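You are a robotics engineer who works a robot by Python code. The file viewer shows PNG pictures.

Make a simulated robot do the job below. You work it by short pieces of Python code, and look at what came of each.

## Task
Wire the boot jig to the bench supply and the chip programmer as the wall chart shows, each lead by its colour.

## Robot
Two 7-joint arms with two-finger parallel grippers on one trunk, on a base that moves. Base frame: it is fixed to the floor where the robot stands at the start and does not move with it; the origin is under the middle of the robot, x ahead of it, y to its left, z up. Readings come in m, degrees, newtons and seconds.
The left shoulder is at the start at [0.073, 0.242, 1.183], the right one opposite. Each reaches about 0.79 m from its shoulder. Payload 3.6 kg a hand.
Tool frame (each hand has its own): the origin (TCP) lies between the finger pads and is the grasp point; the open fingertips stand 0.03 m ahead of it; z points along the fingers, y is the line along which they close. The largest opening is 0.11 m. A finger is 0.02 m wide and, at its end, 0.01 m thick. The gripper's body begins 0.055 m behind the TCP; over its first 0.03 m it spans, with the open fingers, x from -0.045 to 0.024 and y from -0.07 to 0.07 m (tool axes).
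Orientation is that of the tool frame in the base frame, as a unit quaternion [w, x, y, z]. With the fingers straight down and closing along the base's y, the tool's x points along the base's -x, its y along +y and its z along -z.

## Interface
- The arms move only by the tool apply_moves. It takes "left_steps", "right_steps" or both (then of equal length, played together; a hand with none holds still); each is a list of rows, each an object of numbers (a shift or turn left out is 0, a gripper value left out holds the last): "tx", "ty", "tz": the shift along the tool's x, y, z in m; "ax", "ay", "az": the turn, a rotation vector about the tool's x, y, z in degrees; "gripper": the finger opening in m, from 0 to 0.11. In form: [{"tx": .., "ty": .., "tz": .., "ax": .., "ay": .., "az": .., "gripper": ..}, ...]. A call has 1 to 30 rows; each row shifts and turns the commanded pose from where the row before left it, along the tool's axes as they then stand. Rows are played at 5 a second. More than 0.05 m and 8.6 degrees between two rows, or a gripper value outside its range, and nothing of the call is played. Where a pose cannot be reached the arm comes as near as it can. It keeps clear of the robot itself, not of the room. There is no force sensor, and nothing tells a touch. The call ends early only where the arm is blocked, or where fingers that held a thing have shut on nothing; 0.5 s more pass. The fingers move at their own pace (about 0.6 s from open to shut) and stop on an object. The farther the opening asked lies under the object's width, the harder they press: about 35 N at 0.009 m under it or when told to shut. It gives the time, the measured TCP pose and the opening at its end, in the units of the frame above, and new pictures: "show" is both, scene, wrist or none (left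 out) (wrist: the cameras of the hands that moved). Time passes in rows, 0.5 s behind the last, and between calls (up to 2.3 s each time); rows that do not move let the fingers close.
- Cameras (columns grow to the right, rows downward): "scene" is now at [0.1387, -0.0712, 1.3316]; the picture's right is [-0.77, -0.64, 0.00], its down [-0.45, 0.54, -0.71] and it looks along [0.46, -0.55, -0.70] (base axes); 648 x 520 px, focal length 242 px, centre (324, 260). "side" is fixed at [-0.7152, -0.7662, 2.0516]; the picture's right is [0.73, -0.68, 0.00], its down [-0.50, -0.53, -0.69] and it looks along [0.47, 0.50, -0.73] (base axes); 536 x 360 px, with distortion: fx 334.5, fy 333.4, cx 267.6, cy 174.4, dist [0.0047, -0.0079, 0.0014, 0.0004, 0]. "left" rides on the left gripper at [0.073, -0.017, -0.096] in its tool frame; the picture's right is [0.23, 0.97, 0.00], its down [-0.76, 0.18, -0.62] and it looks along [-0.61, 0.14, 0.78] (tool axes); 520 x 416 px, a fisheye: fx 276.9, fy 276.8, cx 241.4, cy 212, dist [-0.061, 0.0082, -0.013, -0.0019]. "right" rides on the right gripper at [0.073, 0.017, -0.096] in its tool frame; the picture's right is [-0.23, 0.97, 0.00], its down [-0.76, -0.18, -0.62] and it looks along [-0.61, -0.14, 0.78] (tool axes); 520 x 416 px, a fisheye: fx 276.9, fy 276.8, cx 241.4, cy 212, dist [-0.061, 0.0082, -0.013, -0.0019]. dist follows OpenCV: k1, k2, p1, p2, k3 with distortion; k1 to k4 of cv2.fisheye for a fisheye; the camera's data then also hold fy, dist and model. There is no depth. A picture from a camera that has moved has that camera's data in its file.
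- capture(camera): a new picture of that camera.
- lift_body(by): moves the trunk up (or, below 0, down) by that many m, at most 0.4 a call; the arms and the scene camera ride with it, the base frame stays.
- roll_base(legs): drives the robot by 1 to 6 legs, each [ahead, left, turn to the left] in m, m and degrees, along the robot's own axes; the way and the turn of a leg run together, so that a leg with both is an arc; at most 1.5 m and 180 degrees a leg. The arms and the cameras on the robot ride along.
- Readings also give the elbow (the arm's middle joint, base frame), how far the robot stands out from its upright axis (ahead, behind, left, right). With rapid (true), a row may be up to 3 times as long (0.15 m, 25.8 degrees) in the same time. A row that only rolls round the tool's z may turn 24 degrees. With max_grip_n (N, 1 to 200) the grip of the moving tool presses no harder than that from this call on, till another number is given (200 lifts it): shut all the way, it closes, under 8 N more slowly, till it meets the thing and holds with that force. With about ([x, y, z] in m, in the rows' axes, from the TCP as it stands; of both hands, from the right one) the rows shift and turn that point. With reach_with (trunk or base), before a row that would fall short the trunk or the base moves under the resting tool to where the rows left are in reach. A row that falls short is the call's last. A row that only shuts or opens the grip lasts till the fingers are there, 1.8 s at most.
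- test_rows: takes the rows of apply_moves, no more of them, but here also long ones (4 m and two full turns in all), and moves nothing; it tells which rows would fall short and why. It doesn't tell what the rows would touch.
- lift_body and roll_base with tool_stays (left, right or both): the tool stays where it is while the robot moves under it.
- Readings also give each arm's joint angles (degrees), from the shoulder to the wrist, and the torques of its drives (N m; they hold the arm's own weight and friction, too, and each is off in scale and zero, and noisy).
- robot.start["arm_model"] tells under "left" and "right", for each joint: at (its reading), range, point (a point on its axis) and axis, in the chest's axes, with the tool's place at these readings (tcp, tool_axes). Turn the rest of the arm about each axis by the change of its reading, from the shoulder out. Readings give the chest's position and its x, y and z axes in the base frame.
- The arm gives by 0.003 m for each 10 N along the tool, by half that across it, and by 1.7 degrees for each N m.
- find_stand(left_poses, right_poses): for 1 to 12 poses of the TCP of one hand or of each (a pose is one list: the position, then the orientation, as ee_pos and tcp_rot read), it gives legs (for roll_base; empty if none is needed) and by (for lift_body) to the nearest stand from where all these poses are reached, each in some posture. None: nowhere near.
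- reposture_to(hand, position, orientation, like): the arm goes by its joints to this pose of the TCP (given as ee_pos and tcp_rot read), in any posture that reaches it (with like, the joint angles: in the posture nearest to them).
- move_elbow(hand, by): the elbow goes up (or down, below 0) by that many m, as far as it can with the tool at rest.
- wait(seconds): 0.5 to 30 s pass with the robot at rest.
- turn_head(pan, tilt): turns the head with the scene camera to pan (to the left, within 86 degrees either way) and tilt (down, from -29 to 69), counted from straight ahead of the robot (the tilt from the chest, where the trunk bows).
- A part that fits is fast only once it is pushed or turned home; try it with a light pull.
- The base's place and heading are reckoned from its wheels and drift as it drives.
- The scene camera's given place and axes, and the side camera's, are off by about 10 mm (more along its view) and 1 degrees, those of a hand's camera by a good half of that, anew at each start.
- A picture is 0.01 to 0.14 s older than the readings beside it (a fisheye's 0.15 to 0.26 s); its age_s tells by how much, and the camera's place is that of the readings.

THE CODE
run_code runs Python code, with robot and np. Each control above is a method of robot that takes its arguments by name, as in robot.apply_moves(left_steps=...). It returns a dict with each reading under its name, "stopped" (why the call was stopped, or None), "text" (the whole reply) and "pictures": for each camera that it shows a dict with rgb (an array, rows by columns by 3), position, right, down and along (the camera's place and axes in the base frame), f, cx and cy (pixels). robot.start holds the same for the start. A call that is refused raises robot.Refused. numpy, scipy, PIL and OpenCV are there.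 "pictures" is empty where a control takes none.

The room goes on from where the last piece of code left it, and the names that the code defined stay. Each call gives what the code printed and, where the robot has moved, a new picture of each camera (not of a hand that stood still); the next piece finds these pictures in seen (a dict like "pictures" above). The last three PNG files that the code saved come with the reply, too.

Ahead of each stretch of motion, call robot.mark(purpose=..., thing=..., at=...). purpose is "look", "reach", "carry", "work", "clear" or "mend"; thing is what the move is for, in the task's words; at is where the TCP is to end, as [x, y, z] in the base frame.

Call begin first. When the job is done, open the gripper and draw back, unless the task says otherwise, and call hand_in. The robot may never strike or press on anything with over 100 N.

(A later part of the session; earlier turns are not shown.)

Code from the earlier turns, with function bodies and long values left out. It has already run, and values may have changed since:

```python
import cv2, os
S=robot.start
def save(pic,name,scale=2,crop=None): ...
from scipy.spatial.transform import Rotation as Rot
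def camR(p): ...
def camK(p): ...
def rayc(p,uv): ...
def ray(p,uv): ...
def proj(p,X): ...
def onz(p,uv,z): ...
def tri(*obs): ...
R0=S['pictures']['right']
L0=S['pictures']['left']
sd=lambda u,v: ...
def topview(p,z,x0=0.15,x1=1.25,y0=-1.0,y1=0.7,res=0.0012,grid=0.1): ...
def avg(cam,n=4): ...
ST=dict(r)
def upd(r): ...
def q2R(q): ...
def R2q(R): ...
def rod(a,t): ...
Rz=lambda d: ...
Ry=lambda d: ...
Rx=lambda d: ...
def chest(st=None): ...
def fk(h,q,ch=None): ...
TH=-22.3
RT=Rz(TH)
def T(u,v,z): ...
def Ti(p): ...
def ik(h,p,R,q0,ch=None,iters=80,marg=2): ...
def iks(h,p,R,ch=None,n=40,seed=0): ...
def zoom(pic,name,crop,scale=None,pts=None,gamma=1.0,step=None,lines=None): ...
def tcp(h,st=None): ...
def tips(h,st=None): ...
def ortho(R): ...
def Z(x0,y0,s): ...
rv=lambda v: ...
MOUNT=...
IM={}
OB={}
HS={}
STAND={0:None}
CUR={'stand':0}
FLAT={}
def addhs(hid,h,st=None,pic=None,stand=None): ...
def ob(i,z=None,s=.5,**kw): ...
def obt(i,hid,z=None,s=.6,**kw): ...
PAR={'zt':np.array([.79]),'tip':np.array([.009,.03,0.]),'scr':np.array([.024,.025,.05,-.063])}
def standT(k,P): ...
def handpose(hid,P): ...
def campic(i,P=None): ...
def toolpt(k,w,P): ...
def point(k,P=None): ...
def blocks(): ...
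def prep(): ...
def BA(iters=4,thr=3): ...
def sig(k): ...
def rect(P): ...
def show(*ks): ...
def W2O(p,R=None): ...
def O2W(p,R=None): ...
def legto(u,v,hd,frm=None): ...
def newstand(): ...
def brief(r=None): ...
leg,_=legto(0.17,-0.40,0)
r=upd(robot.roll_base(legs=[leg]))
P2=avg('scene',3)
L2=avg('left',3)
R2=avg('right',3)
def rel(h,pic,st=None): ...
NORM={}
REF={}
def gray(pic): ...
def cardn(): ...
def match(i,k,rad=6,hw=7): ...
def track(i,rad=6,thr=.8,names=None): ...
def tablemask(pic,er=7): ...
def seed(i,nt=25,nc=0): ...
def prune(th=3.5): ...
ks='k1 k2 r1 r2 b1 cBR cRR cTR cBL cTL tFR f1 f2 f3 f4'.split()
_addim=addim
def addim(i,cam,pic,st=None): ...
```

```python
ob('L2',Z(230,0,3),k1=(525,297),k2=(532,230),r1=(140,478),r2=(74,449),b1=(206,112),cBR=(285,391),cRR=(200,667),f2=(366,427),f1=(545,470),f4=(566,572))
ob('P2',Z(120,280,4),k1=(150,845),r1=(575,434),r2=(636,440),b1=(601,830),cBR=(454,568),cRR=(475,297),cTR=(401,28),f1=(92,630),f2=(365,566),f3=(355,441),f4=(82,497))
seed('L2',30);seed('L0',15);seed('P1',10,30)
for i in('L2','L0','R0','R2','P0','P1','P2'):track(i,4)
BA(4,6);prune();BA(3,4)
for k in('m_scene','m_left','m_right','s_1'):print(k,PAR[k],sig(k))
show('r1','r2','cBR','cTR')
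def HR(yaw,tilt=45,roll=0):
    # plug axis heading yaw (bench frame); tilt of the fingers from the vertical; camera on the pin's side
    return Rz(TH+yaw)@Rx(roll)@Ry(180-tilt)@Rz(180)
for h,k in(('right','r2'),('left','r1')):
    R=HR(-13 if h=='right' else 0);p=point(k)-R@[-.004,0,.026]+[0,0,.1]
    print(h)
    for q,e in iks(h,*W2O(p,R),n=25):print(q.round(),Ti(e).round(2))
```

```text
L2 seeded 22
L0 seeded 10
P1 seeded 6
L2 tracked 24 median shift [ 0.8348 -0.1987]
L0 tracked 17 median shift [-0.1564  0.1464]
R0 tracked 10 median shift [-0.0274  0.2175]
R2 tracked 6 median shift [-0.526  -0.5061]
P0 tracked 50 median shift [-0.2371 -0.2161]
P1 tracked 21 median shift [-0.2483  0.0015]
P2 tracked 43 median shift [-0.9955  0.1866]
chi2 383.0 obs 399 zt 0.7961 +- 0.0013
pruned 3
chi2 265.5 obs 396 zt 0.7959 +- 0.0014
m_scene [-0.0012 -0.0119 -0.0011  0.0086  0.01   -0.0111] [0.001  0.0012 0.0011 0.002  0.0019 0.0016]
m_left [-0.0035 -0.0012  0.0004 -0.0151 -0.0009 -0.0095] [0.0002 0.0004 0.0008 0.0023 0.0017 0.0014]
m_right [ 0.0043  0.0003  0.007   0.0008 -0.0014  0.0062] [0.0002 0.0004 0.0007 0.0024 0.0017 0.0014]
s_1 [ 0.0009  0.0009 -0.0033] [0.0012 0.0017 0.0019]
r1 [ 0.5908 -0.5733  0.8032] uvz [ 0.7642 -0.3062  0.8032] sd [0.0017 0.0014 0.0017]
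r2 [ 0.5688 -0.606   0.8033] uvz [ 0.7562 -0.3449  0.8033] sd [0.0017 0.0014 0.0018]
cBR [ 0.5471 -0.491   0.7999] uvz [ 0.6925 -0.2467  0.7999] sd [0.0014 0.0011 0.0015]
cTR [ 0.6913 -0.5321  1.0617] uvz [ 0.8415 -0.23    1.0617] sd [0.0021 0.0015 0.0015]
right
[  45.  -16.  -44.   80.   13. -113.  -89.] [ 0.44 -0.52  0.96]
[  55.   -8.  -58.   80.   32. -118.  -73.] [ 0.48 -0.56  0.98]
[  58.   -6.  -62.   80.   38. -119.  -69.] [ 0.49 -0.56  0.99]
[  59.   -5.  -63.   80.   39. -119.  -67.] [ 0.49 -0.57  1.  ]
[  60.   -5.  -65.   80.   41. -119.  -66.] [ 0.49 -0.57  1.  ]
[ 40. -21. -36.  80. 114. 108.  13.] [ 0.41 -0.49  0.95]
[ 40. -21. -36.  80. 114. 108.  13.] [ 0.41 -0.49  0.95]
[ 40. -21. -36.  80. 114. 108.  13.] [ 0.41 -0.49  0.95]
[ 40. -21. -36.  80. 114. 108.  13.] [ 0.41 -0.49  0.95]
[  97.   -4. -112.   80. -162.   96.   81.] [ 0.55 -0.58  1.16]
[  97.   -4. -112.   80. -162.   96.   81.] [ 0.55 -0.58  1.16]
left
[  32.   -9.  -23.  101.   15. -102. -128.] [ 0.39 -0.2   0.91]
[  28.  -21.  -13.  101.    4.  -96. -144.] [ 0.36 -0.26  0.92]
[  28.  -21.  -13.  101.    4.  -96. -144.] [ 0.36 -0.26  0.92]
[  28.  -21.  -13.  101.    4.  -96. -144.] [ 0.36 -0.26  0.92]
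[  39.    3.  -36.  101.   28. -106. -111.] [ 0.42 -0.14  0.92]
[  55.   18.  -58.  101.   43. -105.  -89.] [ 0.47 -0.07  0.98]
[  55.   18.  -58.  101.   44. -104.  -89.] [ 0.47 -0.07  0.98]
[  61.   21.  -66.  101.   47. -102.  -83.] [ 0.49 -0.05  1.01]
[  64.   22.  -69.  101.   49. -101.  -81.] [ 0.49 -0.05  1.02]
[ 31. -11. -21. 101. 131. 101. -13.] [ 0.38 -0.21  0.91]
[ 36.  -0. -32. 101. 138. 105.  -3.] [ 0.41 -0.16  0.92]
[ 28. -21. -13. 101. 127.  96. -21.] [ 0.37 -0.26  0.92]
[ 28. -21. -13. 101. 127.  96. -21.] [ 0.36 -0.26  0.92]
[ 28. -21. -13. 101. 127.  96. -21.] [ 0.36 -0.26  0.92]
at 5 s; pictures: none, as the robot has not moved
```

```python
def boxpts(lo,hi,st=.01):
    ax=[np.linspace(a,b,max(2,int(np.ceil((b-a)/st))+1)) for a,b in zip(lo,hi)]
    P=np.array(np.meshgrid(*ax)).reshape(3,-1).T;return P[((P==lo)|(P==hi)).any(1)]
def handpts(h,w):
    y=MOUNT[h][0][1];o={}
    o['finger']=np.vstack([boxpts([-.01,w/2,-.055],[.01,w/2+.01,.03],.005),boxpts([-.01,w/2,-.07],[.01,w/2+.015,0],.007)]);o['finger']=np.vstack([o['finger'],o['finger']*[1,-1,1]])
    o['body']=boxpts([-.045,-.058,-.11],[.026,.058,-.055])
    o['cam']=boxpts([-.02,-.02,-.025],[.02,.02,.003])@MOUNT[h][1].T+MOUNT[h][0]
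    a=np.linspace(0,2*np.pi,20);o['wrist']=np.vstack([np.c_[.042*np.cos(a),.042*np.sin(a),np.full(20,z)] for z in np.linspace(-.11,-.23,9)])
    return o
def dbox(P,o,A,lo,hi):
    L=(P-o)@A;d=np.maximum(np.array(lo)-L,L-np.array(hi));return np.linalg.norm(np.maximum(d,0),axis=1)+np.minimum(d.max(1),0)
BOX={'supply':([.885,.44,.79],[1.09,.60,.95]),'jig':([.885,.23,.79],[1.05,.42,.885]),'prog':([.885,.08,.79],[1.05,.23,.885])}
def env():
    a,b,d=point('cBR'),point('cBL'),point('cTR');e1=(b-a)/np.linalg.norm(b-a);e2=(d-a)/np.linalg.norm(d-a);zt=PAR['zt'][0];o=np.zeros(3)
    E={'card':(a,np.stack([e1,e2,np.cross(e1,e2)],1),[0,0,0],[.421,.301,.004]),
       'foot':(a,np.stack([e1,np.cross(e1,[0,0,1]),[0,0,1]],1),[0,0,-.004],[.421,.197,.001]),
       'table':(o,RT,[.494,-2,zt-.03],[1.1,.675,zt]),'wallL':(o,RT,[-2,.70,0],[2,1,3]),'post':(o,RT,[.40,.66,0],[.49,1,3]),'wall':(o,RT,[1.09,-2,0],[2,2,3]),
       'printer':(o,RT,[.9,-.56,zt],[1.06,-.43,zt+.08])}
    for k,(lo,hi) in BOX.items():E[k]=(o,RT,lo,hi)
    return E
def clear(h,p,R,w,q=None,ch=None,n=4,skip=()):
    E=env();res=[]
    parts={k:(P@R.T+p,0) for k,P in handpts(h,w).items()}
    if q is not None:
        pts=np.array([O2W(x) for x in fk(h,q,ch)[2]]);parts['upper']=(np.linspace(pts[1],pts[3],12),.065);parts['fore']=(np.linspace(pts[3],pts[5],12),.05)
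    for k,(P,rad) in parts.items():
        for e,b in E.items():
            if (k,e) not in skip:res.append((round(float(dbox(P,*b).min()-rad),3),k,e))
    return sorted(res)[:n]
G0=np.array([-.004,0,.026])
q0=np.array(ST['left_joint angles'])
R=HR(0);p=T(.62,-.32,.97)
qL,e=ik('left',*W2O(p,R),[50,15,-55,115,40,-110,-95]);print(qL,e)
for s in np.linspace(0,1,11):
    q=q0+(qL-q0)*s;pp,RR,pts,_=fk('left',q);print(round(s,1),Ti(pp),clear('left',pp,RR,.11,q,n=2))
for yaw in(-13,-5,0,3):
    R=HR(yaw);print(yaw,clear('left',point('r1')-R@G0,R,.03))
```

```text
[  35.7014    7.59    -48.3643  128.8234   48.2129 -144.0361  -78.097 ] 0
0.0 [ 0.6445 -0.3873  1.1022] [(0.19, 'finger', 'card'), (0.205, 'body', 'card')]
0.1 [ 0.6426 -0.3913  1.0672] [(0.164, 'finger', 'card'), (0.198, 'body', 'card')]
0.2 [ 0.64   -0.3973  1.0385] [(0.157, 'finger', 'card'), (0.205, 'body', 'card')]
0.3 [ 0.637 -0.404  1.016] [(0.164, 'finger', 'card'), (0.178, 'finger', 'table')]
0.4 [ 0.6343 -0.4096  0.9997] [(0.156, 'finger', 'table'), (0.185, 'finger', 'card')]
0.5 [ 0.6321 -0.4122  0.9887] [(0.14, 'finger', 'table'), (0.193, 'upper', 'card')]
0.6 [ 0.6308 -0.4096  0.9821] [(0.129, 'finger', 'table'), (0.166, 'upper', 'table')]
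0.7 [ 0.6301 -0.4     0.9784] [(0.125, 'finger', 'table'), (0.132, 'upper', 'table')]
0.8 [ 0.629  -0.3821  0.9761] [(0.104, 'upper', 'table'), (0.119, 'fore', 'table')]
0.9 [ 0.6261 -0.3552  0.9736] [(0.087, 'upper', 'table'), (0.102, 'fore', 'table')]
1.0 [ 0.6193 -0.3197  0.97  ] [(0.084, 'upper', 'table'), (0.099, 'fore', 'table')]
-13 [(-0.001, 'body', 'card'), (0.0, 'finger', 'table'), (0.021, 'finger', 'card'), (0.029, 'cam', 'card')]
-5 [(0.0, 'finger', 'table'), (0.006, 'body', 'card'), (0.028, 'finger', 'card'), (0.032, 'body', 'foot')]
0 [(0.0, 'finger', 'table'), (0.012, 'body', 'card'), (0.032, 'finger', 'card'), (0.034, 'body', 'foot')]
3 [(0.0, 'finger', 'table'), (0.015, 'body', 'card'), (0.035, 'finger', 'card'), (0.036, 'body', 'foot')]
at 5 s; pictures: none, as the robot has not moved
```

```python
CMD={}
def jcheck(h,p,R,like,w=None,pr=True):
    q0=np.array(ST[h+'_joint angles']);q1,e=ik(h,*W2O(p,R),like);res=[]
    for s in np.linspace(0,1,21):
        q=q0+(q1-q0)*s;pp,RR=O2W(*fk(h,q)[:2]);res.append((clear(h,pp,RR,w or ST[h+'_width'],q,n=1)[0],round(s,2),Ti(pp).round(2).tolist()))
    if pr:print(h,q1.round(),e,min(res),[x[2] for x in res[::4]])
    return q1,e,min(res)[0][0]
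def repost(h,p,R,like):
    po,Ro=W2O(p,R);r=upd(robot.reposture_to(hand=h,position=[float(x) for x in po],orientation=R2q(Ro),like=[float(x) for x in like]));CMD[h]=(po,Ro);brief(r);return r
def mark(purpose,thing,p): robot.mark(purpose=purpose,thing=thing,at=[round(float(x),4) for x in W2O(p)])
R=HR(0);p=T(.69,-.315,.90)
q1,e,c=jcheck('left',p,R,[42,5,-42,105,35,-110,-100])
assert e==0 and c>.04
mark('reach','red lead',point('r1')-R@G0)
repost('left',p,R,q1)
```

```text
left [  35.   10.  -46.  111.   29. -111.  -98.] 0 ((0.022, 'finger', 'card'), np.float64(1.0), [0.69, -0.31, 0.9]) [[0.65, -0.39, 1.1], [0.66, -0.4, 1.04], [0.67, -0.42, 0.99], [0.69, -0.41, 0.96], [0.69, -0.38, 0.93], [0.69, -0.31, 0.9]]
Traceback (most recent call last):
  File "code18", line 14, in <module>
    assert e==0 and c>.04
           ^^^^^^^^^^^^^^
AssertionError
at 5 s; pictures: none, as the robot has not moved
```

```python
R=HR(0);p=T(.66,-.325,.92)
q1,e,c=jcheck('left',p,R,[38,8,-44,115,33,-115,-98])
assert e==0 and c>.04
mark('reach','red lead',point('r1')-R@G0)
repost('left',p,R,q1)
def snap(i,cam,n=3):
    p=avg(cam,n);addim(i,cam,p);return p
L3=snap('L3','left');P3=snap('P3','scene')
print(rel('left',L3));print('cmd err',np.array(ST['left_ee_pos'])-CMD['left'][0],np.degrees(Rot.from_matrix(CMD['left'][1].T@tcp('left')[1]).as_rotvec()))
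```

```text
left [  32.    7.  -46.  118.   31. -120.  -95.] 0 ((0.059, 'finger', 'card'), np.float64(1.0), [0.66, -0.32, 0.92]) [[0.65, -0.39, 1.1], [0.65, -0.41, 1.04], [0.66, -0.42, 0.99], [0.66, -0.42, 0.96], [0.67, -0.39, 0.94], [0.66, -0.32, 0.92]]
t 8.7 base [0.0099, -0.412, -21.7] chest [0.0595, -0.4389, 1.1854] out [0.52, 0.304, 0.335, 0.568]
left [0.4868, -0.5497, 0.9187] uvz [ 0.6597 -0.3243  0.9187] w 0.1104 q [32.5, 7.7, -46.2, 117.3, 30.9, -119.5, -95.1] tau [10.66, -3.89, 2.87, 5.41, -0.48, 0.05, 0.24] elb [ 0.39 -0.12  0.91]
right [0.1225, -0.8804, 1.0611] uvz [ 0.4466 -0.7678  1.0611] w 0.1099 q [29.4, 129.4, -24.8, 140.6, -85.0, 74.9, -172.4] tau [2.48, 6.33, 5.18, -4.15, -0.03, -0.02, -0.02] elb [ 0.2  -0.87  1.37]
(array([ 0.0741, -0.0179, -0.0949]), array([-0.0593,  0.0787,  0.0027]))
cmd err [-0.0001  0.0008 -0.0013] [-0.1538 -0.0748  0.1551]
at 9 s; pictures: scene, left, side
```

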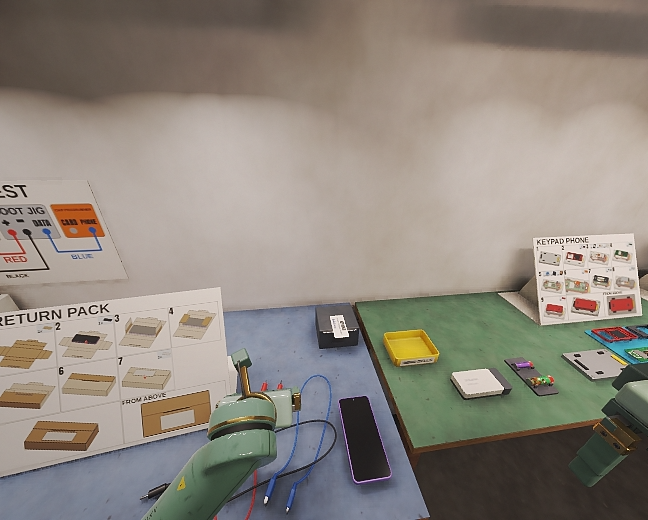

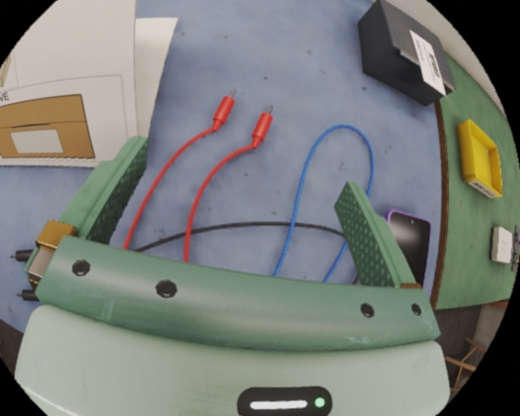

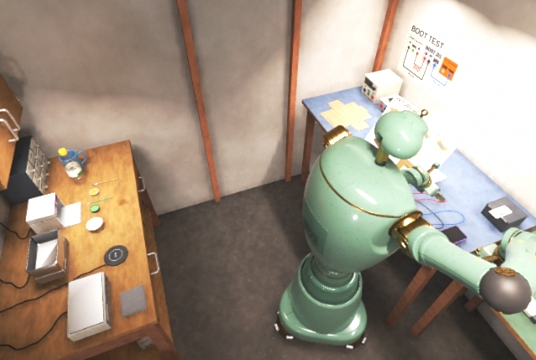

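```python
track('L3',6);BA(3,5);seed('L3',25)
for i in('L2','R0','P1','P2','P3'):track(i,3)
BA(3,6);prune();BA(3,4)
for k in('m_scene','m_left','m_right','s_1','h_L3'):print(k,PAR[k],sig(k))
def orthoT(pic,c,half=.05,res=.0002,grid=.01,gamma=1.):
    # top view in the bench frame about c (u,v,z)
    us=np.arange(c[0]+half,c[0]-half,-res);vs=np.arange(c[1]+half,c[1]-half,-res);V,U=np.meshgrid(vs,us)
    uv=proj(pic,np.c_[U.ravel(),V.ravel(),np.full(U.size,c[2])]@RT.T).astype(np.float32).reshape(*U.shape,2)
    im=cv2.remap((255*(pic['rgb']/255.)**gamma).astype(np.uint8),uv[...,0],uv[...,1],cv2.INTER_CUBIC)
    for u in np.arange(np.ceil(us[-1]/grid)*grid,us[0],grid):
        r_=int(round((us[0]-u)/res));cv2.putText(im,'%.2f'%u,(2,r_+4),0,.35,(255,255,0),1)
        for v in np.arange(np.ceil(vs[-1]/grid)*grid,vs[0],grid):
            c_=int(round((vs[0]-v)/res));cv2.circle(im,(c_,r_),1,(255,255,0),-1);cv2.putText(im,'%.2f'%v,(c_-16,10),0,.35,(255,255,0),1)
    return im
c=(.76,-.325,.802)
save(np.hstack([orthoT(campic(i),c) for i in('L3','L2','P2')]),'a.png',1)
zoom(L3,'b.png',(195,80,295,160),10)
```

```text
L3 tracked 12 median shift [-0.5831  0.4565]
chi2 299.1 obs 408 zt 0.7956 +- 0.0012
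L3 seeded 10
L2 tracked 31 median shift [-0.0396  0.0014]
R0 tracked 11 median shift [ 0.0224 -0.064 ]
P1 tracked 28 median shift [-0.0173  0.025 ]
P2 tracked 51 median shift [-0.0186 -0.025 ]
P3 tracked 44 median shift [-0.2367 -0.1519]
chi2 524.7 obs 486 zt 0.7959 +- 0.0011
pruned 6
chi2 390.5 obs 480 zt 0.7959 +- 0.0011
m_scene [-0.0015 -0.0125 -0.0011  0.0069  0.0106 -0.0111] [0.0009 0.0011 0.0011 0.0015 0.0016 0.0014]
m_left [-0.0035 -0.0008  0.0006 -0.0126 -0.0001 -0.0102] [0.0002 0.0004 0.0008 0.0015 0.0014 0.0014]
m_right [ 0.0043  0.0006  0.0071  0.0026 -0.0015  0.0062] [0.0002 0.0004 0.0007 0.002  0.0016 0.0013]
s_1 [ 0.0008 -0.0001 -0.0024] [0.001  0.0014 0.0016]
h_L3 [-0.0005 -0.0008 -0.0006  0.0017  0.0006 -0.0035] [0.0006 0.0006 0.0005 0.0016 0.0019 0.0014]
at 9 s; pictures: a.png, b.png
```

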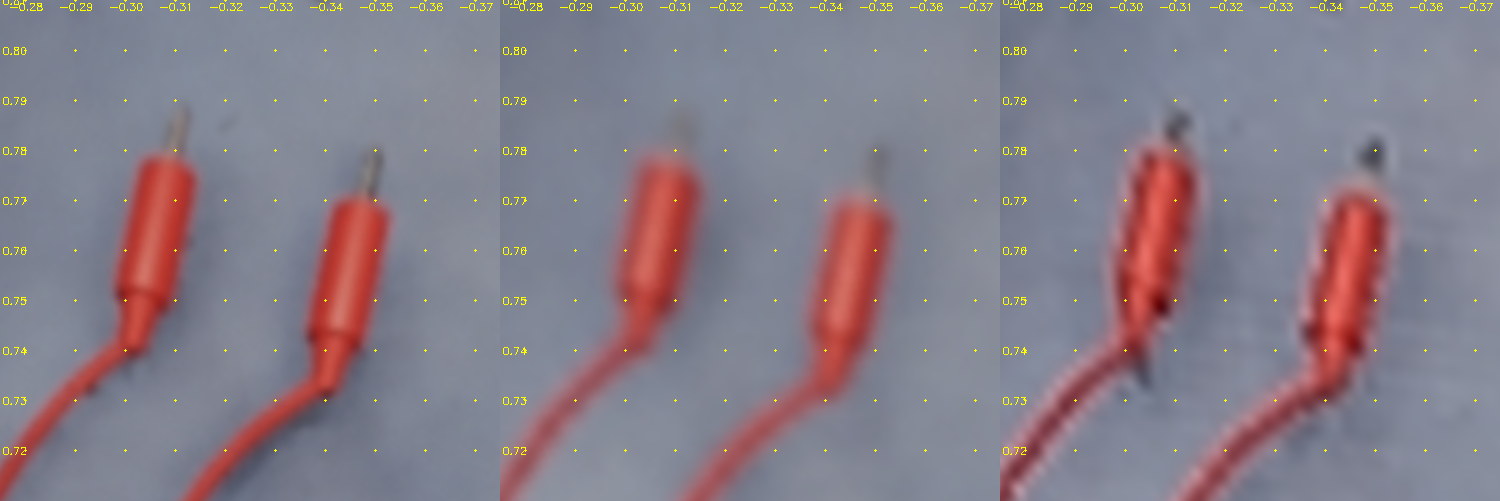

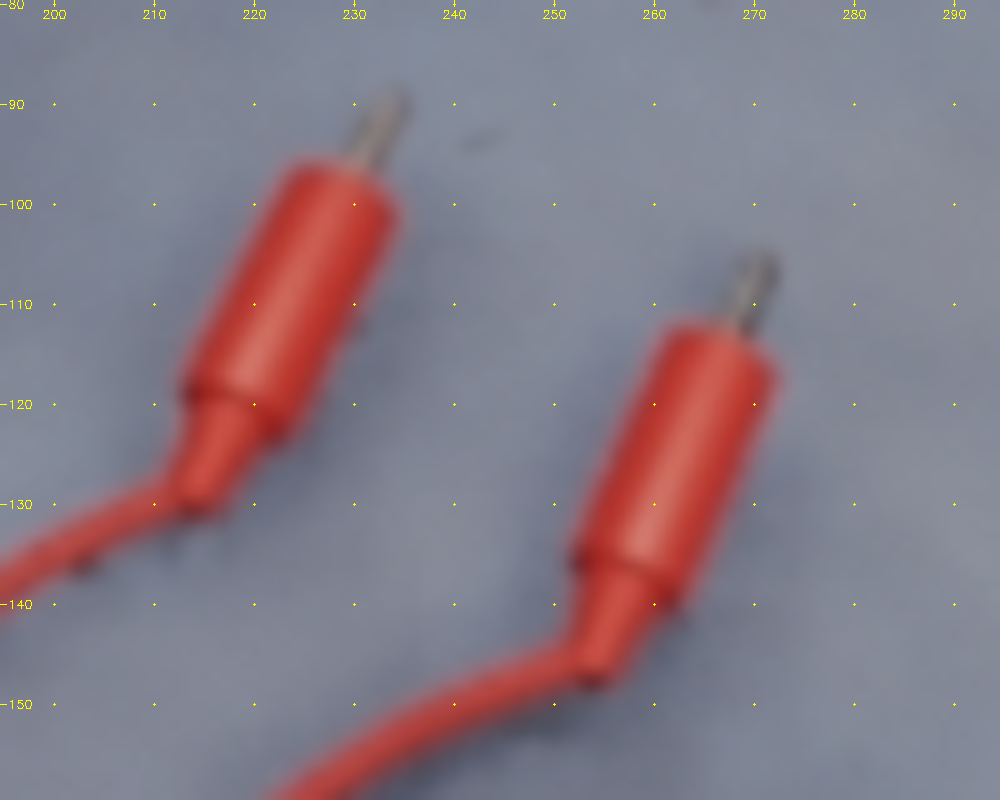

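```python
def toolcam(h,pic):
    m=PAR['m_'+h];pos=MOUNT[h][0]+MOUNT[h][1]@m[:3];Rc=MOUNT[h][1]@rv(m[3:]);o=dict(pic);o.update(position=pos,right=Rc[:,0],down=Rc[:,1],along=Rc[:,2]);return o
tc=toolcam('left',L3)
for uv in[(63,236),(422,288),(200,262)]:
    d=ray(tc,uv);print(uv,tc['position']+d*(.0227-tc['position'][0])/d[0],tc['position']+d*(-.055-tc['position'][2])/d[2])
def GP(tilt,hgt=.0055): return np.array([-.01,0,.03])+hgt*np.array([np.sin(np.radians(tilt)),0,-np.cos(np.radians(tilt))])
def dirT(yaw): return Rz(TH+yaw)[:,0]
zt=PAR['zt'][0]
g=T(.7635,-.306,zt+.0055)-.006*dirT(-12.5)
for tilt in(45,48,50):
  for roll in(0,2):
    R=HR(-12.5,tilt,roll);print(tilt,roll,clear('left',g-R@GP(tilt),R,.028))
```

```text
(63, 236) [ 0.0227 -0.0543 -0.0552] [ 0.0225 -0.0544 -0.055 ]
(422, 288) [ 0.0227  0.0534 -0.0541] [ 0.0238  0.0518 -0.055 ]
(200, 262) [ 0.0227 -0.0186 -0.0536] [ 0.0244 -0.0187 -0.055 ]
45 0 [(-0.0, 'finger', 'table'), (0.002, 'body', 'card'), (0.022, 'finger', 'card'), (0.03, 'cam', 'card')]
45 2 [(-0.001, 'finger', 'table'), (0.004, 'body', 'card'), (0.024, 'finger', 'card'), (0.033, 'body', 'foot')]
48 0 [(-0.0, 'finger', 'table'), (0.005, 'body', 'card'), (0.021, 'finger', 'card'), (0.026, 'body', 'foot')]
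48 2 [(-0.001, 'finger', 'table'), (0.007, 'body', 'card'), (0.023, 'finger', 'card'), (0.028, 'body', 'foot')]
50 0 [(-0.0, 'finger', 'table'), (0.006, 'body', 'card'), (0.021, 'finger', 'card'), (0.024, 'body', 'foot')]
50 2 [(-0.001, 'finger', 'table'), (0.008, 'body', 'card'), (0.023, 'finger', 'card'), (0.026, 'body', 'foot')]
at 9 s; pictures: none, as the robot has not moved
```

```python
from scipy.spatial.transform import Slerp
def path(h,wps,v=.035,av=7.5,n=None,ease=True,blend=.35):
    # wps: (p,R[,w]) in the world frame -> poses in the odometry frame, corners rounded
    P=[CMD[h][0]];Rs=[CMD[h][1]];Ws=[None]
    for w in wps:
        p,R=W2O(w[0],w[1]);P.append(p);Rs.append(R);Ws.append(w[2] if len(w)>2 else None)
    P=np.array(P);d=[max(np.linalg.norm(P[i+1]-P[i])/v,np.degrees(Rot.from_matrix(Rs[i].T@Rs[i+1]).magnitude())/av,1e-3) for i in range(len(P)-1)]
    s=np.r_[0,np.cumsum(d)];n=n or max(1,int(np.ceil(s[-1]+(1 if ease and s[-1]>1 else 0))))
    wt=np.ones(n)
    if ease and n>2:wt[0]=wt[-1]=.5
    t=np.minimum(np.cumsum(wt)/wt.sum()*s[-1],s[-1]);sl=Slerp(s,Rot.from_matrix(Rs));out=[]
    for x in t:
        b=min(blend*min(d),x,s[-1]-x) if len(d)>1 else 0;xs=np.clip(np.linspace(x-b,x+b,9),0,s[-1])
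        out.append((np.array([np.interp(xs,s,P[:,k]).mean() for k in range(3)]),sl(xs).mean().as_matrix(),Ws[min(len(d),int(np.searchsorted(s,x-1e-9)))]))
    return out
def torows(h,poses):
    p,R=CMD[h];rows=[]
    for p1,R1,w in poses:
        t=R.T@(p1-p);a=np.degrees(Rot.from_matrix(R.T@R1).as_rotvec())
        row=dict(zip('tx ty tz ax ay az'.split(),map(float,np.r_[t,a])))
        if w is not None:row['gripper']=float(w)
        rows.append(row);p,R=p1,R1
    return rows
def plan(left=None,right=None,**kw):
    W={h:w for h,w in(('left',left),('right',right)) if w}
    n=kw.pop('n',None) or max(len(path(h,w,**kw)) for h,w in W.items())
    return {h:path(h,w,n=n,**kw) for h,w in W.items()}
def check(PL,skip=()):
    for h,ps in PL.items():
        q=np.array(ST[h+'_joint angles']);w=ST[h+'_width'];res={}
        for i,(p,R,ww) in enumerate(ps):
            if ww is not None:w=np.clip(ww,w-.03,w+.03)
            q,e=ik(h,p,R,q)
            for c in clear(h,*O2W(p,R),w,q,n=6,skip=skip):
                if c[0]<res.get(c[1:],(9,))[0]:res[c[1:]]=(c[0],i)
        print(h,len(ps),'rows; q',q.round(),'err',round(e,4),sorted([(v,k) for k,v in res.items()])[:5])
    print(robot.test_rows(**{h+'_steps':torows(h,ps[:30]) for h,ps in PL.items()})['text'])
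def run(PL,**kw):
    n=len(next(iter(PL.values())))
    for a in range(0,n,30):
        r=upd(robot.apply_moves(**{h+'_steps':torows(h,ps[a:a+30]) for h,ps in PL.items()},**kw))
        for h,ps in PL.items():CMD[h]=ps[a:a+30][-1][:2]
        if r['stopped']:break
    brief(r)
    for h in PL:
        print(h,'err uvz mm',(1000*Ti(np.array(ST[h+'_ee_pos'])-CMD[h][0])).round(1),'deg',np.degrees(Rot.from_matrix(CMD[h][1].T@tcp(h)[1]).as_rotvec()).round(2))
    if r['stopped']:print(r['text'])
    return r
TILT=48
R=HR(-12.5,TILT);pg=g-R@GP(TILT)
PL=plan(left=[(pg+[0,0,.022]-.012*dirT(-12.5),R,.028)],v=.025)
check(PL);run(PL)
L4=snap('L4','left');print(rel('left',L4))
```

```text
left 6 rows; q [  41.   22.  -54.  100.   28.  -78. -112.] err 0 [((0.022, 5), ('finger', 'table')), ((0.023, 5), ('finger', 'card')), ((0.026, 5), ('body', 'card')), ((0.042, 5), ('finger', 'foot')), ((0.048, 5), ('cam', 'card'))]
every row is in reach
t 10.9 base [0.0099, -0.412, -21.7] chest [0.0595, -0.439, 1.1854] out [0.596, 0.304, 0.408, 0.568]
left [0.5625, -0.5528, 0.8469] uvz [ 0.7311 -0.2992  0.8469] w 0.0284 q [40.8, 21.9, -54.1, 100.4, 27.7, -78.1, -111.7] tau [12.62, -1.2, 4.9, 5.67, -0.38, 0.24, 0.25] elb [ 0.42 -0.05  0.94]
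right [0.1225, -0.8805, 1.0612] uvz [ 0.4473 -0.7687  1.0612] w 0.1099 q [29.4, 129.4, -24.8, 140.6, -85.0, 74.9, -172.4] tau [2.28, 6.28, 5.14, -4.16, -0.05, -0.07, -0.02] elb [ 0.2  -0.87  1.37]
left err uvz mm [ 0.4 -0.5  1.4] deg [ 0.17 -0.1   0.18]
(array([ 0.0728, -0.0178, -0.0949]), array([-0.0869, -0.0424,  0.1374]))
at 11 s; pictures: scene, left, side
```

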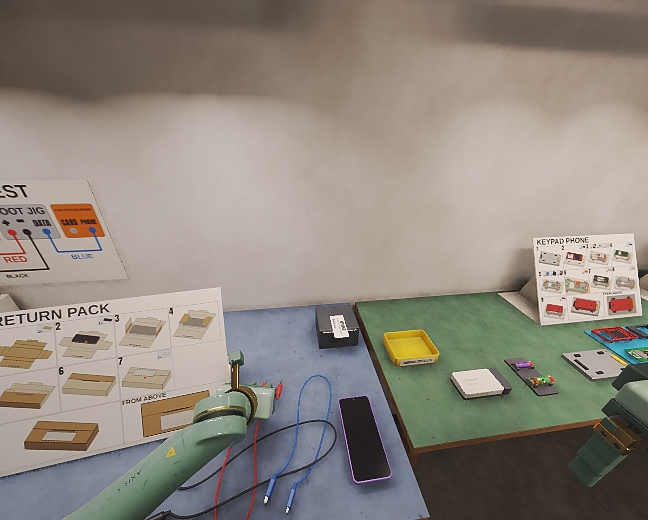

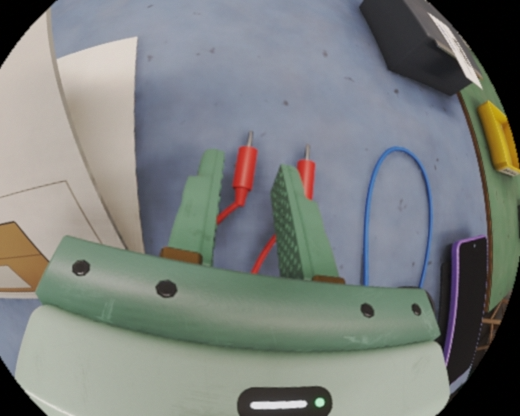

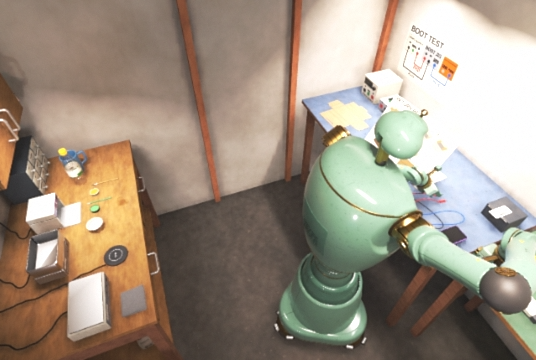

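```python
def mixcmd(i,cmd=None):
    H=HS[i];p,R=cmd or CMD[H['h']];H['p']=(2*H['p']+p)/3
    H['R']=Rot.from_matrix([H['R'],R,ortho(camR(IM[i]['pic']))@MOUNT[H['h']][1].T]).mean().as_matrix()
mixcmd('L4')
def snap(i,cam,n=3,mix=True):
    p=avg(cam,n);addim(i,cam,p)
    if mix and cam in CMD:mixcmd(i)
    return p
track('L4',7,.75);BA(3,5);seed('L4',25)
for i in('L3','L2','P2'):track(i,3,.75)
BA(3,6);prune();BA(2,4)
for k in('m_left','h_L3','h_L4'):print(k,PAR[k],sig(k))
c=(.76,-.325,PAR['zt'][0]+.0055)
save(np.hstack([orthoT(campic(i),c) for i in('L4','L3','L2')]),'a.png',1)
zoom(L4,'b.png',(190,120,330,240),8,proj(campic('L4'),[point('@L4:'+k) for k in('tpp','tpm','tmp','tmm')]))
zoom(L4,'c.png',(100,0,480,280),3,[uv for (i,k),(uv,s) in OB.items() if i=='L4'])
```

```text
L4 tracked 13 median shift [ 0.6812 -1.0407]
chi2 452.8 obs 493 zt 0.7968 +- 0.0010
  res ('L4', 'S14') [-1.  -5.4]
L4 seeded 6
L3 tracked 16 median shift [-0.0285 -0.1167]
L2 tracked 36 median shift [-0.0376  0.0257]
P2 tracked 55 median shift [-0.002  -0.0106]
chi2 646.9 obs 516 zt 0.7969 +- 0.0010
  res ('P2', 'S81') [-5.2  7. ]
pruned 8
chi2 419.4 obs 508 zt 0.7969 +- 0.0010
m_left [-0.0035 -0.0009  0.0006 -0.0133 -0.0001 -0.0103] [0.0002 0.0003 0.0008 0.0014 0.0013 0.0013]
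h_L3 [-0.0005 -0.0008 -0.0001  0.0021  0.0009 -0.0051] [0.0005 0.0005 0.0005 0.0015 0.0017 0.0013]
h_L4 [ 0.0002 -0.0002 -0.0011 -0.0006 -0.0001  0.002 ] [0.0006 0.0005 0.0005 0.0017 0.0018 0.0013]
at 11 s; pictures: a.png, b.png, c.png
```

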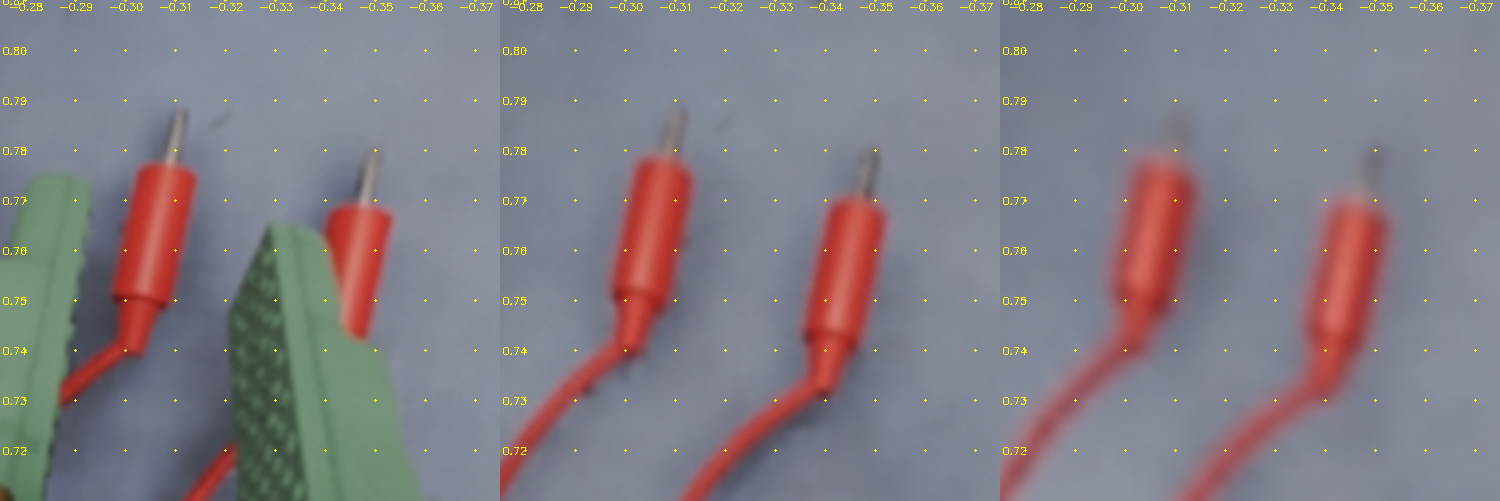

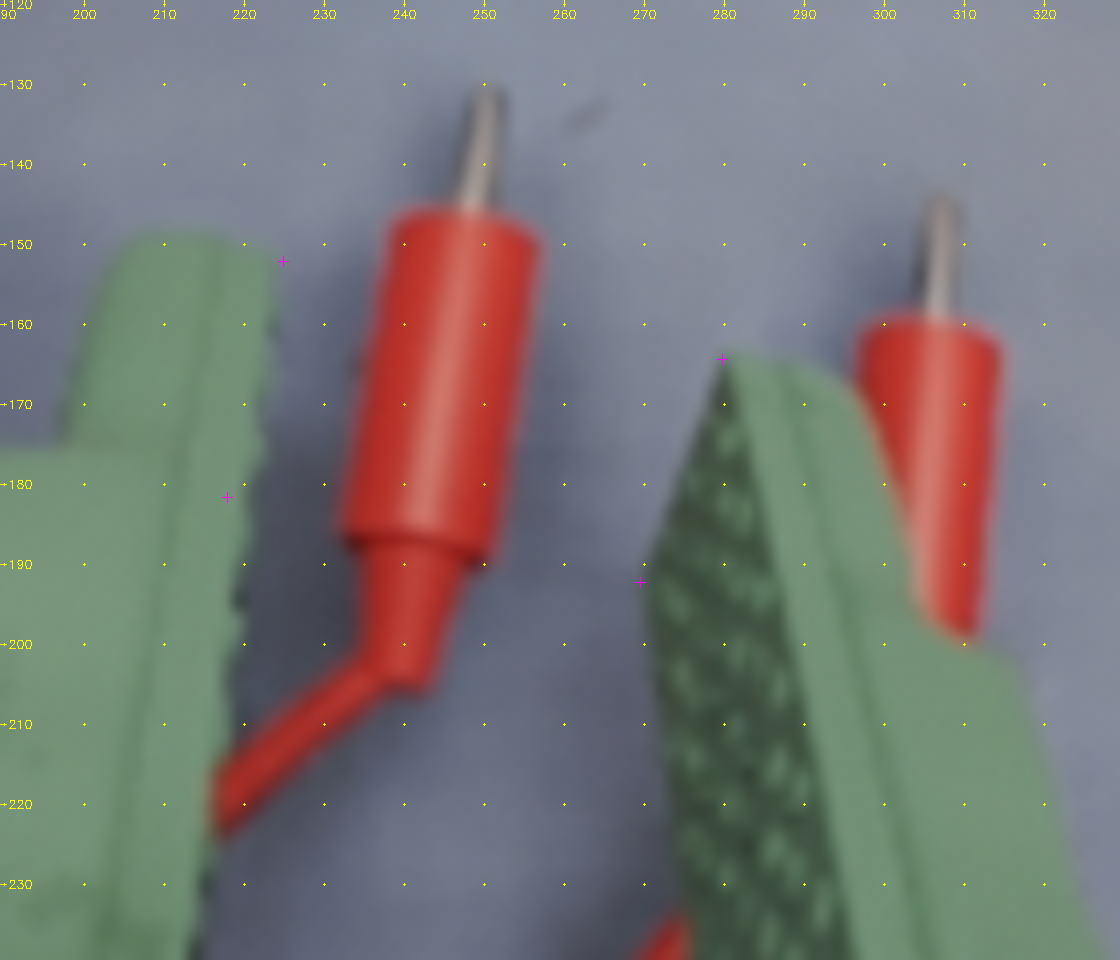

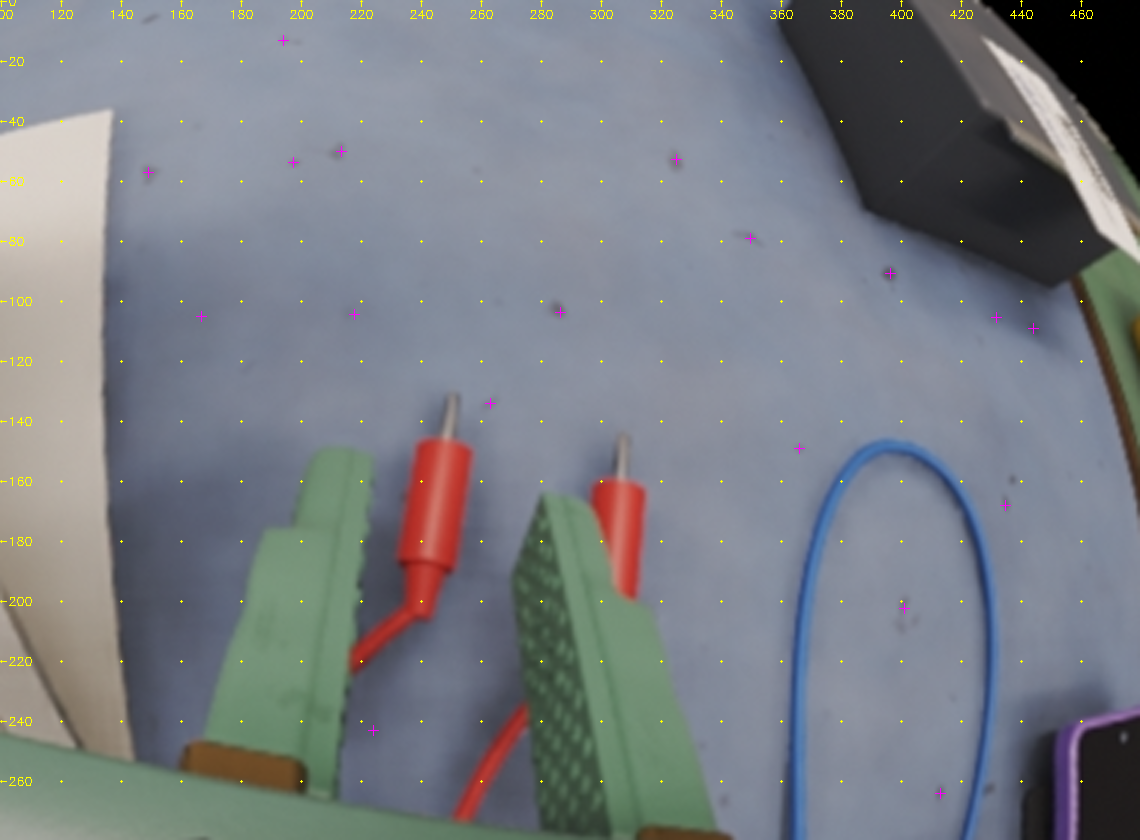

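```python
zt=PAR['zt'][0]
g=T(.7628,-.3058,zt+.0058)-.0055*dirT(-12.3)
R=HR(-12.3,TILT);pg=g-R@GP(TILT)
PL=plan(left=[(pg,R)],v=.012)
PL['left']+=[PL['left'][-1],(*PL['left'][-1][:2],0.0)]
run(PL)
L5=snap('L5','left');print(rel('left',L5))
zoom(L5,'b.png',(190,100,330,220),8)
```

```text
t 12.7 base [0.0099, -0.412, -21.7] chest [0.0608, -0.438, 1.1852] out [0.603, 0.304, 0.404, 0.568]
left [0.5696, -0.5588, 0.8268] uvz [ 0.7397 -0.3014  0.8268] w 0.0102 q [41.1, 20.8, -55.4, 95.4, 24.7, -73.0, -112.1] tau [9.05, -0.75, 2.91, 3.59, 0.11, 0.22, 0.3] elb [ 0.42 -0.05  0.94]
right [0.1222, -0.8801, 1.0613] uvz [ 0.4465 -0.7676  1.0613] w 0.1099 q [29.4, 129.4, -24.8, 140.6, -85.0, 74.9, -172.4] tau [2.65, 6.7, 5.13, -4.19, -0.03, -0.03, -0.03] elb [ 0.2  -0.87  1.37]
left err uvz mm [-2.4 -0.1  2.1] deg [ 0.04  0.3  -0.03]
(array([ 0.0733, -0.018 , -0.095 ]), array([-0.1953,  0.0489, -0.0047]))
at 13 s; pictures: scene, left, side, b.png
```

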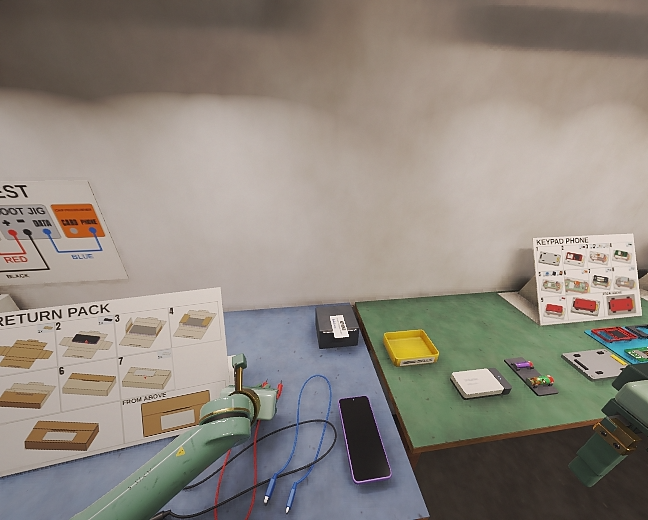

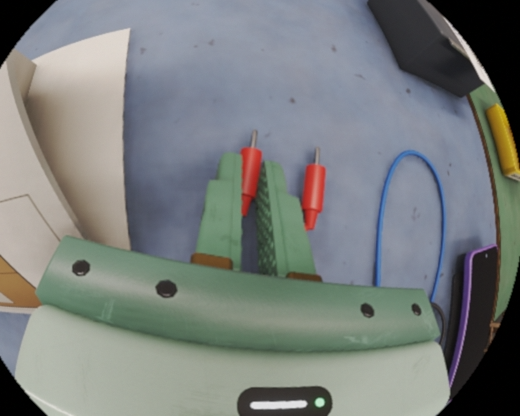

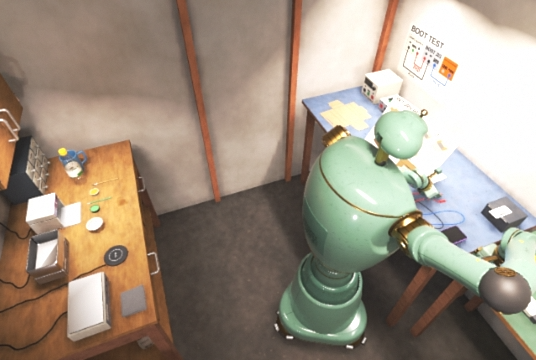

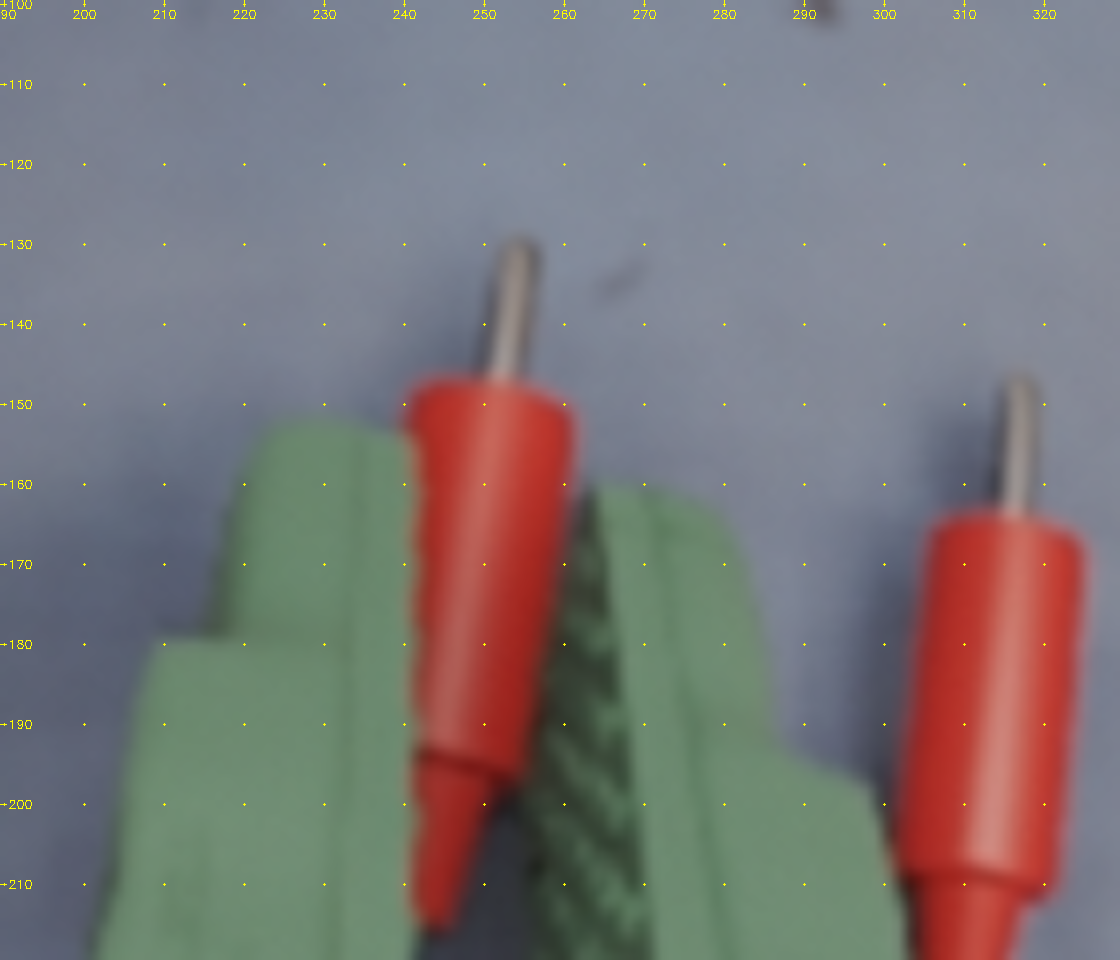

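```python
addhs('L5','left',None,L5)
track('L5',7,.75);BA(3,5);prune();BA(2,4);print(PAR['h_L5'],PAR['h_L4'])
p5,R5=handpose('L5',PAR);print('low corner over bench',(p5+R5@[-.01,0,.03])[2]-PAR['zt'][0])
pw=T(.60,-.10,.98)
mark('carry','red lead',pw)
PL=plan(left=[(pg+T(-.03,-.003,.05),R),(T(.63,-.26,.93),HR(-6,TILT)),(pw,HR(0,TILT))],v=.035)
check(PL);run(PL)
L6=avg('left',3);print(rel('left',L6))
zoom(L6,'b.png',(190,100,330,220),8)
```

```text
L5 tracked 16 median shift [ 0.2578 -1.0045]
chi2 428.9 obs 524 zt 0.7971 +- 0.0009
pruned 0
chi2 428.9 obs 524 zt 0.7971 +- 0.0009
[-0.0002 -0.     -0.0005 -0.0001 -0.002   0.0001] [ 0.0003 -0.0002 -0.001  -0.0005  0.0008  0.002 ]
low corner over bench 0.00150178091952069
left 11 rows; q [  17.   56.  -18.  142.   56. -101.  -97.] err 0.0289 [((0.015, 0), ('finger', 'table')), ((0.02, 0), ('body', 'card')), ((0.034, 0), ('finger', 'card')), ((0.043, 0), ('body', 'foot')), ((0.045, 0), ('body', 'table'))]
left hand would fall short: row 10, 11 (row 10: joint 4 at its end (1 is at the shoulder); short by 0.022 m and 1.0 degrees; the last pose is in reach with the trunk moved by 0.05 m; with reach_with the robot looks for a place from which the rows are in reach)
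t 15.0 base [0.0099, -0.4121, -21.7] chest [0.0604, -0.4381, 1.1859] out [0.471, 0.304, 0.533, 0.569]
left [0.51, -0.3606, 0.9692] uvz [ 0.6097 -0.1402  0.9692] w 0.0102 q [22.2, 46.5, -26.2, 143.8, 52.3, -108.1, -96.9] tau [7.44, 4.77, 4.8, 3.65, -0.46, 0.1, 0.21] elb [0.32 0.08 0.97]
right [0.1224, -0.8814, 1.0609] uvz [ 0.4471 -0.7687  1.0609] w 0.1099 q [29.4, 129.4, -24.9, 140.6, -85.0, 74.9, -172.3] tau [2.07, 6.68, 5.26, -4.05, -0.02, 0.0, -0.01] elb [ 0.2  -0.87  1.37]
left err uvz mm [  9.9 -40.1 -10.8] deg [-1.22  0.    1.06]
(array([ 0.0723, -0.0169, -0.094 ]), array([-0.1092,  0.0658,  0.028 ]))
at 15 s; pictures: scene, left, side, b.png
```

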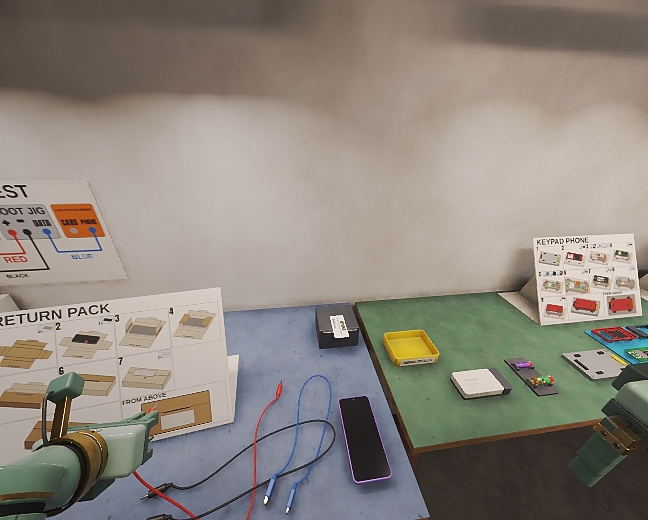

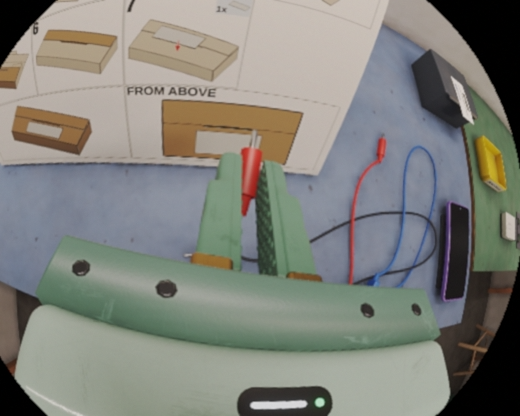

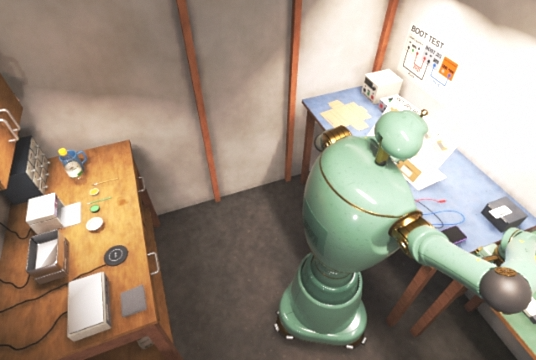

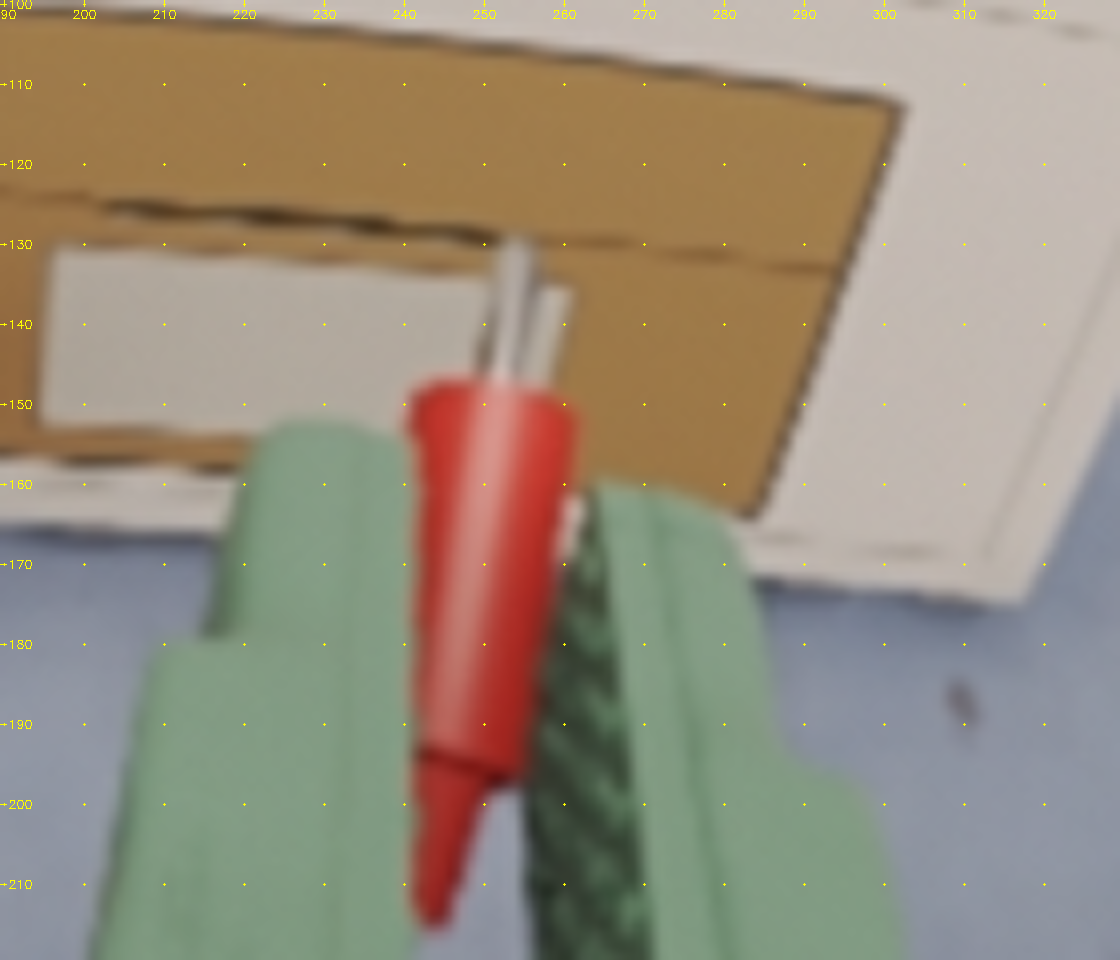

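```python
addim('L6','left',L6);CMD['left']=(HS['L6']['p'],HS['L6']['R'])
_check=check
def go(left=None,right=None,skip=(),runkw={},**kw):
    PL=plan(left=left,right=right,**kw);check(PL,skip)
    t=robot.test_rows(**{h+'_steps':torows(h,ps[:30]) for h,ps in PL.items()})['text']
    assert 'every row is in reach' in t
    return run(PL,**runkw)
R=HR(-12.5,TILT);p=T(.675,-.36,.905)
q1,e,c=jcheck('right',p,R,[45,-5,-55,95,25,-110,-80])
assert e==0 and c>.04
mark('reach','red lead',point('r2')-R@G0)
repost('right',p,R,q1)
R7=snap('R7','right');print(rel('right',R7))
track('L6',5);track('R7',6,.78);BA(3,5);prune();BA(2,4)
for k in('m_left','m_right','h_R7'):print(k,PAR[k],sig(k))
c=(.76,-.325,PAR['zt'][0]+.0055)
save(np.hstack([orthoT(campic(i),c) for i in('R7','L6','L5')]),'a.png',1)
```

```text
right [  39.   -5.  -56.   97.   20. -123.  -75.] 0 ((0.064, 'finger', 'card'), np.float64(1.0), [0.67, -0.36, 0.91]) [[0.45, -0.77, 1.06], [0.58, -0.67, 1.06], [0.69, -0.63, 1.08], [0.76, -0.62, 1.02], [0.76, -0.52, 0.92], [0.67, -0.36, 0.91]]
Traceback (most recent call last):
  File "code26", line 13, in <module>
    repost('right',p,R,q1)
    ~~~~~~^^^^^^^^^^^^^^^^
  File "code18", line 10, in repost
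    po,Ro=W2O(p,R);r=upd(robot.reposture_to(hand=h,position=[float(x) for x in po],orientation=R2q(Ro),like=[float(x) for x in like]));CMD[h]=(po,Ro);brief(r);return r
                         ~~~~~~~~~~~~~~~~~~^^^^^^^^^^^^^^^^^^^^^^^^^^^^^^^^^^^^^^^^^^^^^^^^^^^^^^^^^^^^^^^^^^^^^^^^^^^^^^^^^^^^^^^^^^
Refused: it found no way there; nothing moved
at 15 s; pictures: scene, side
```

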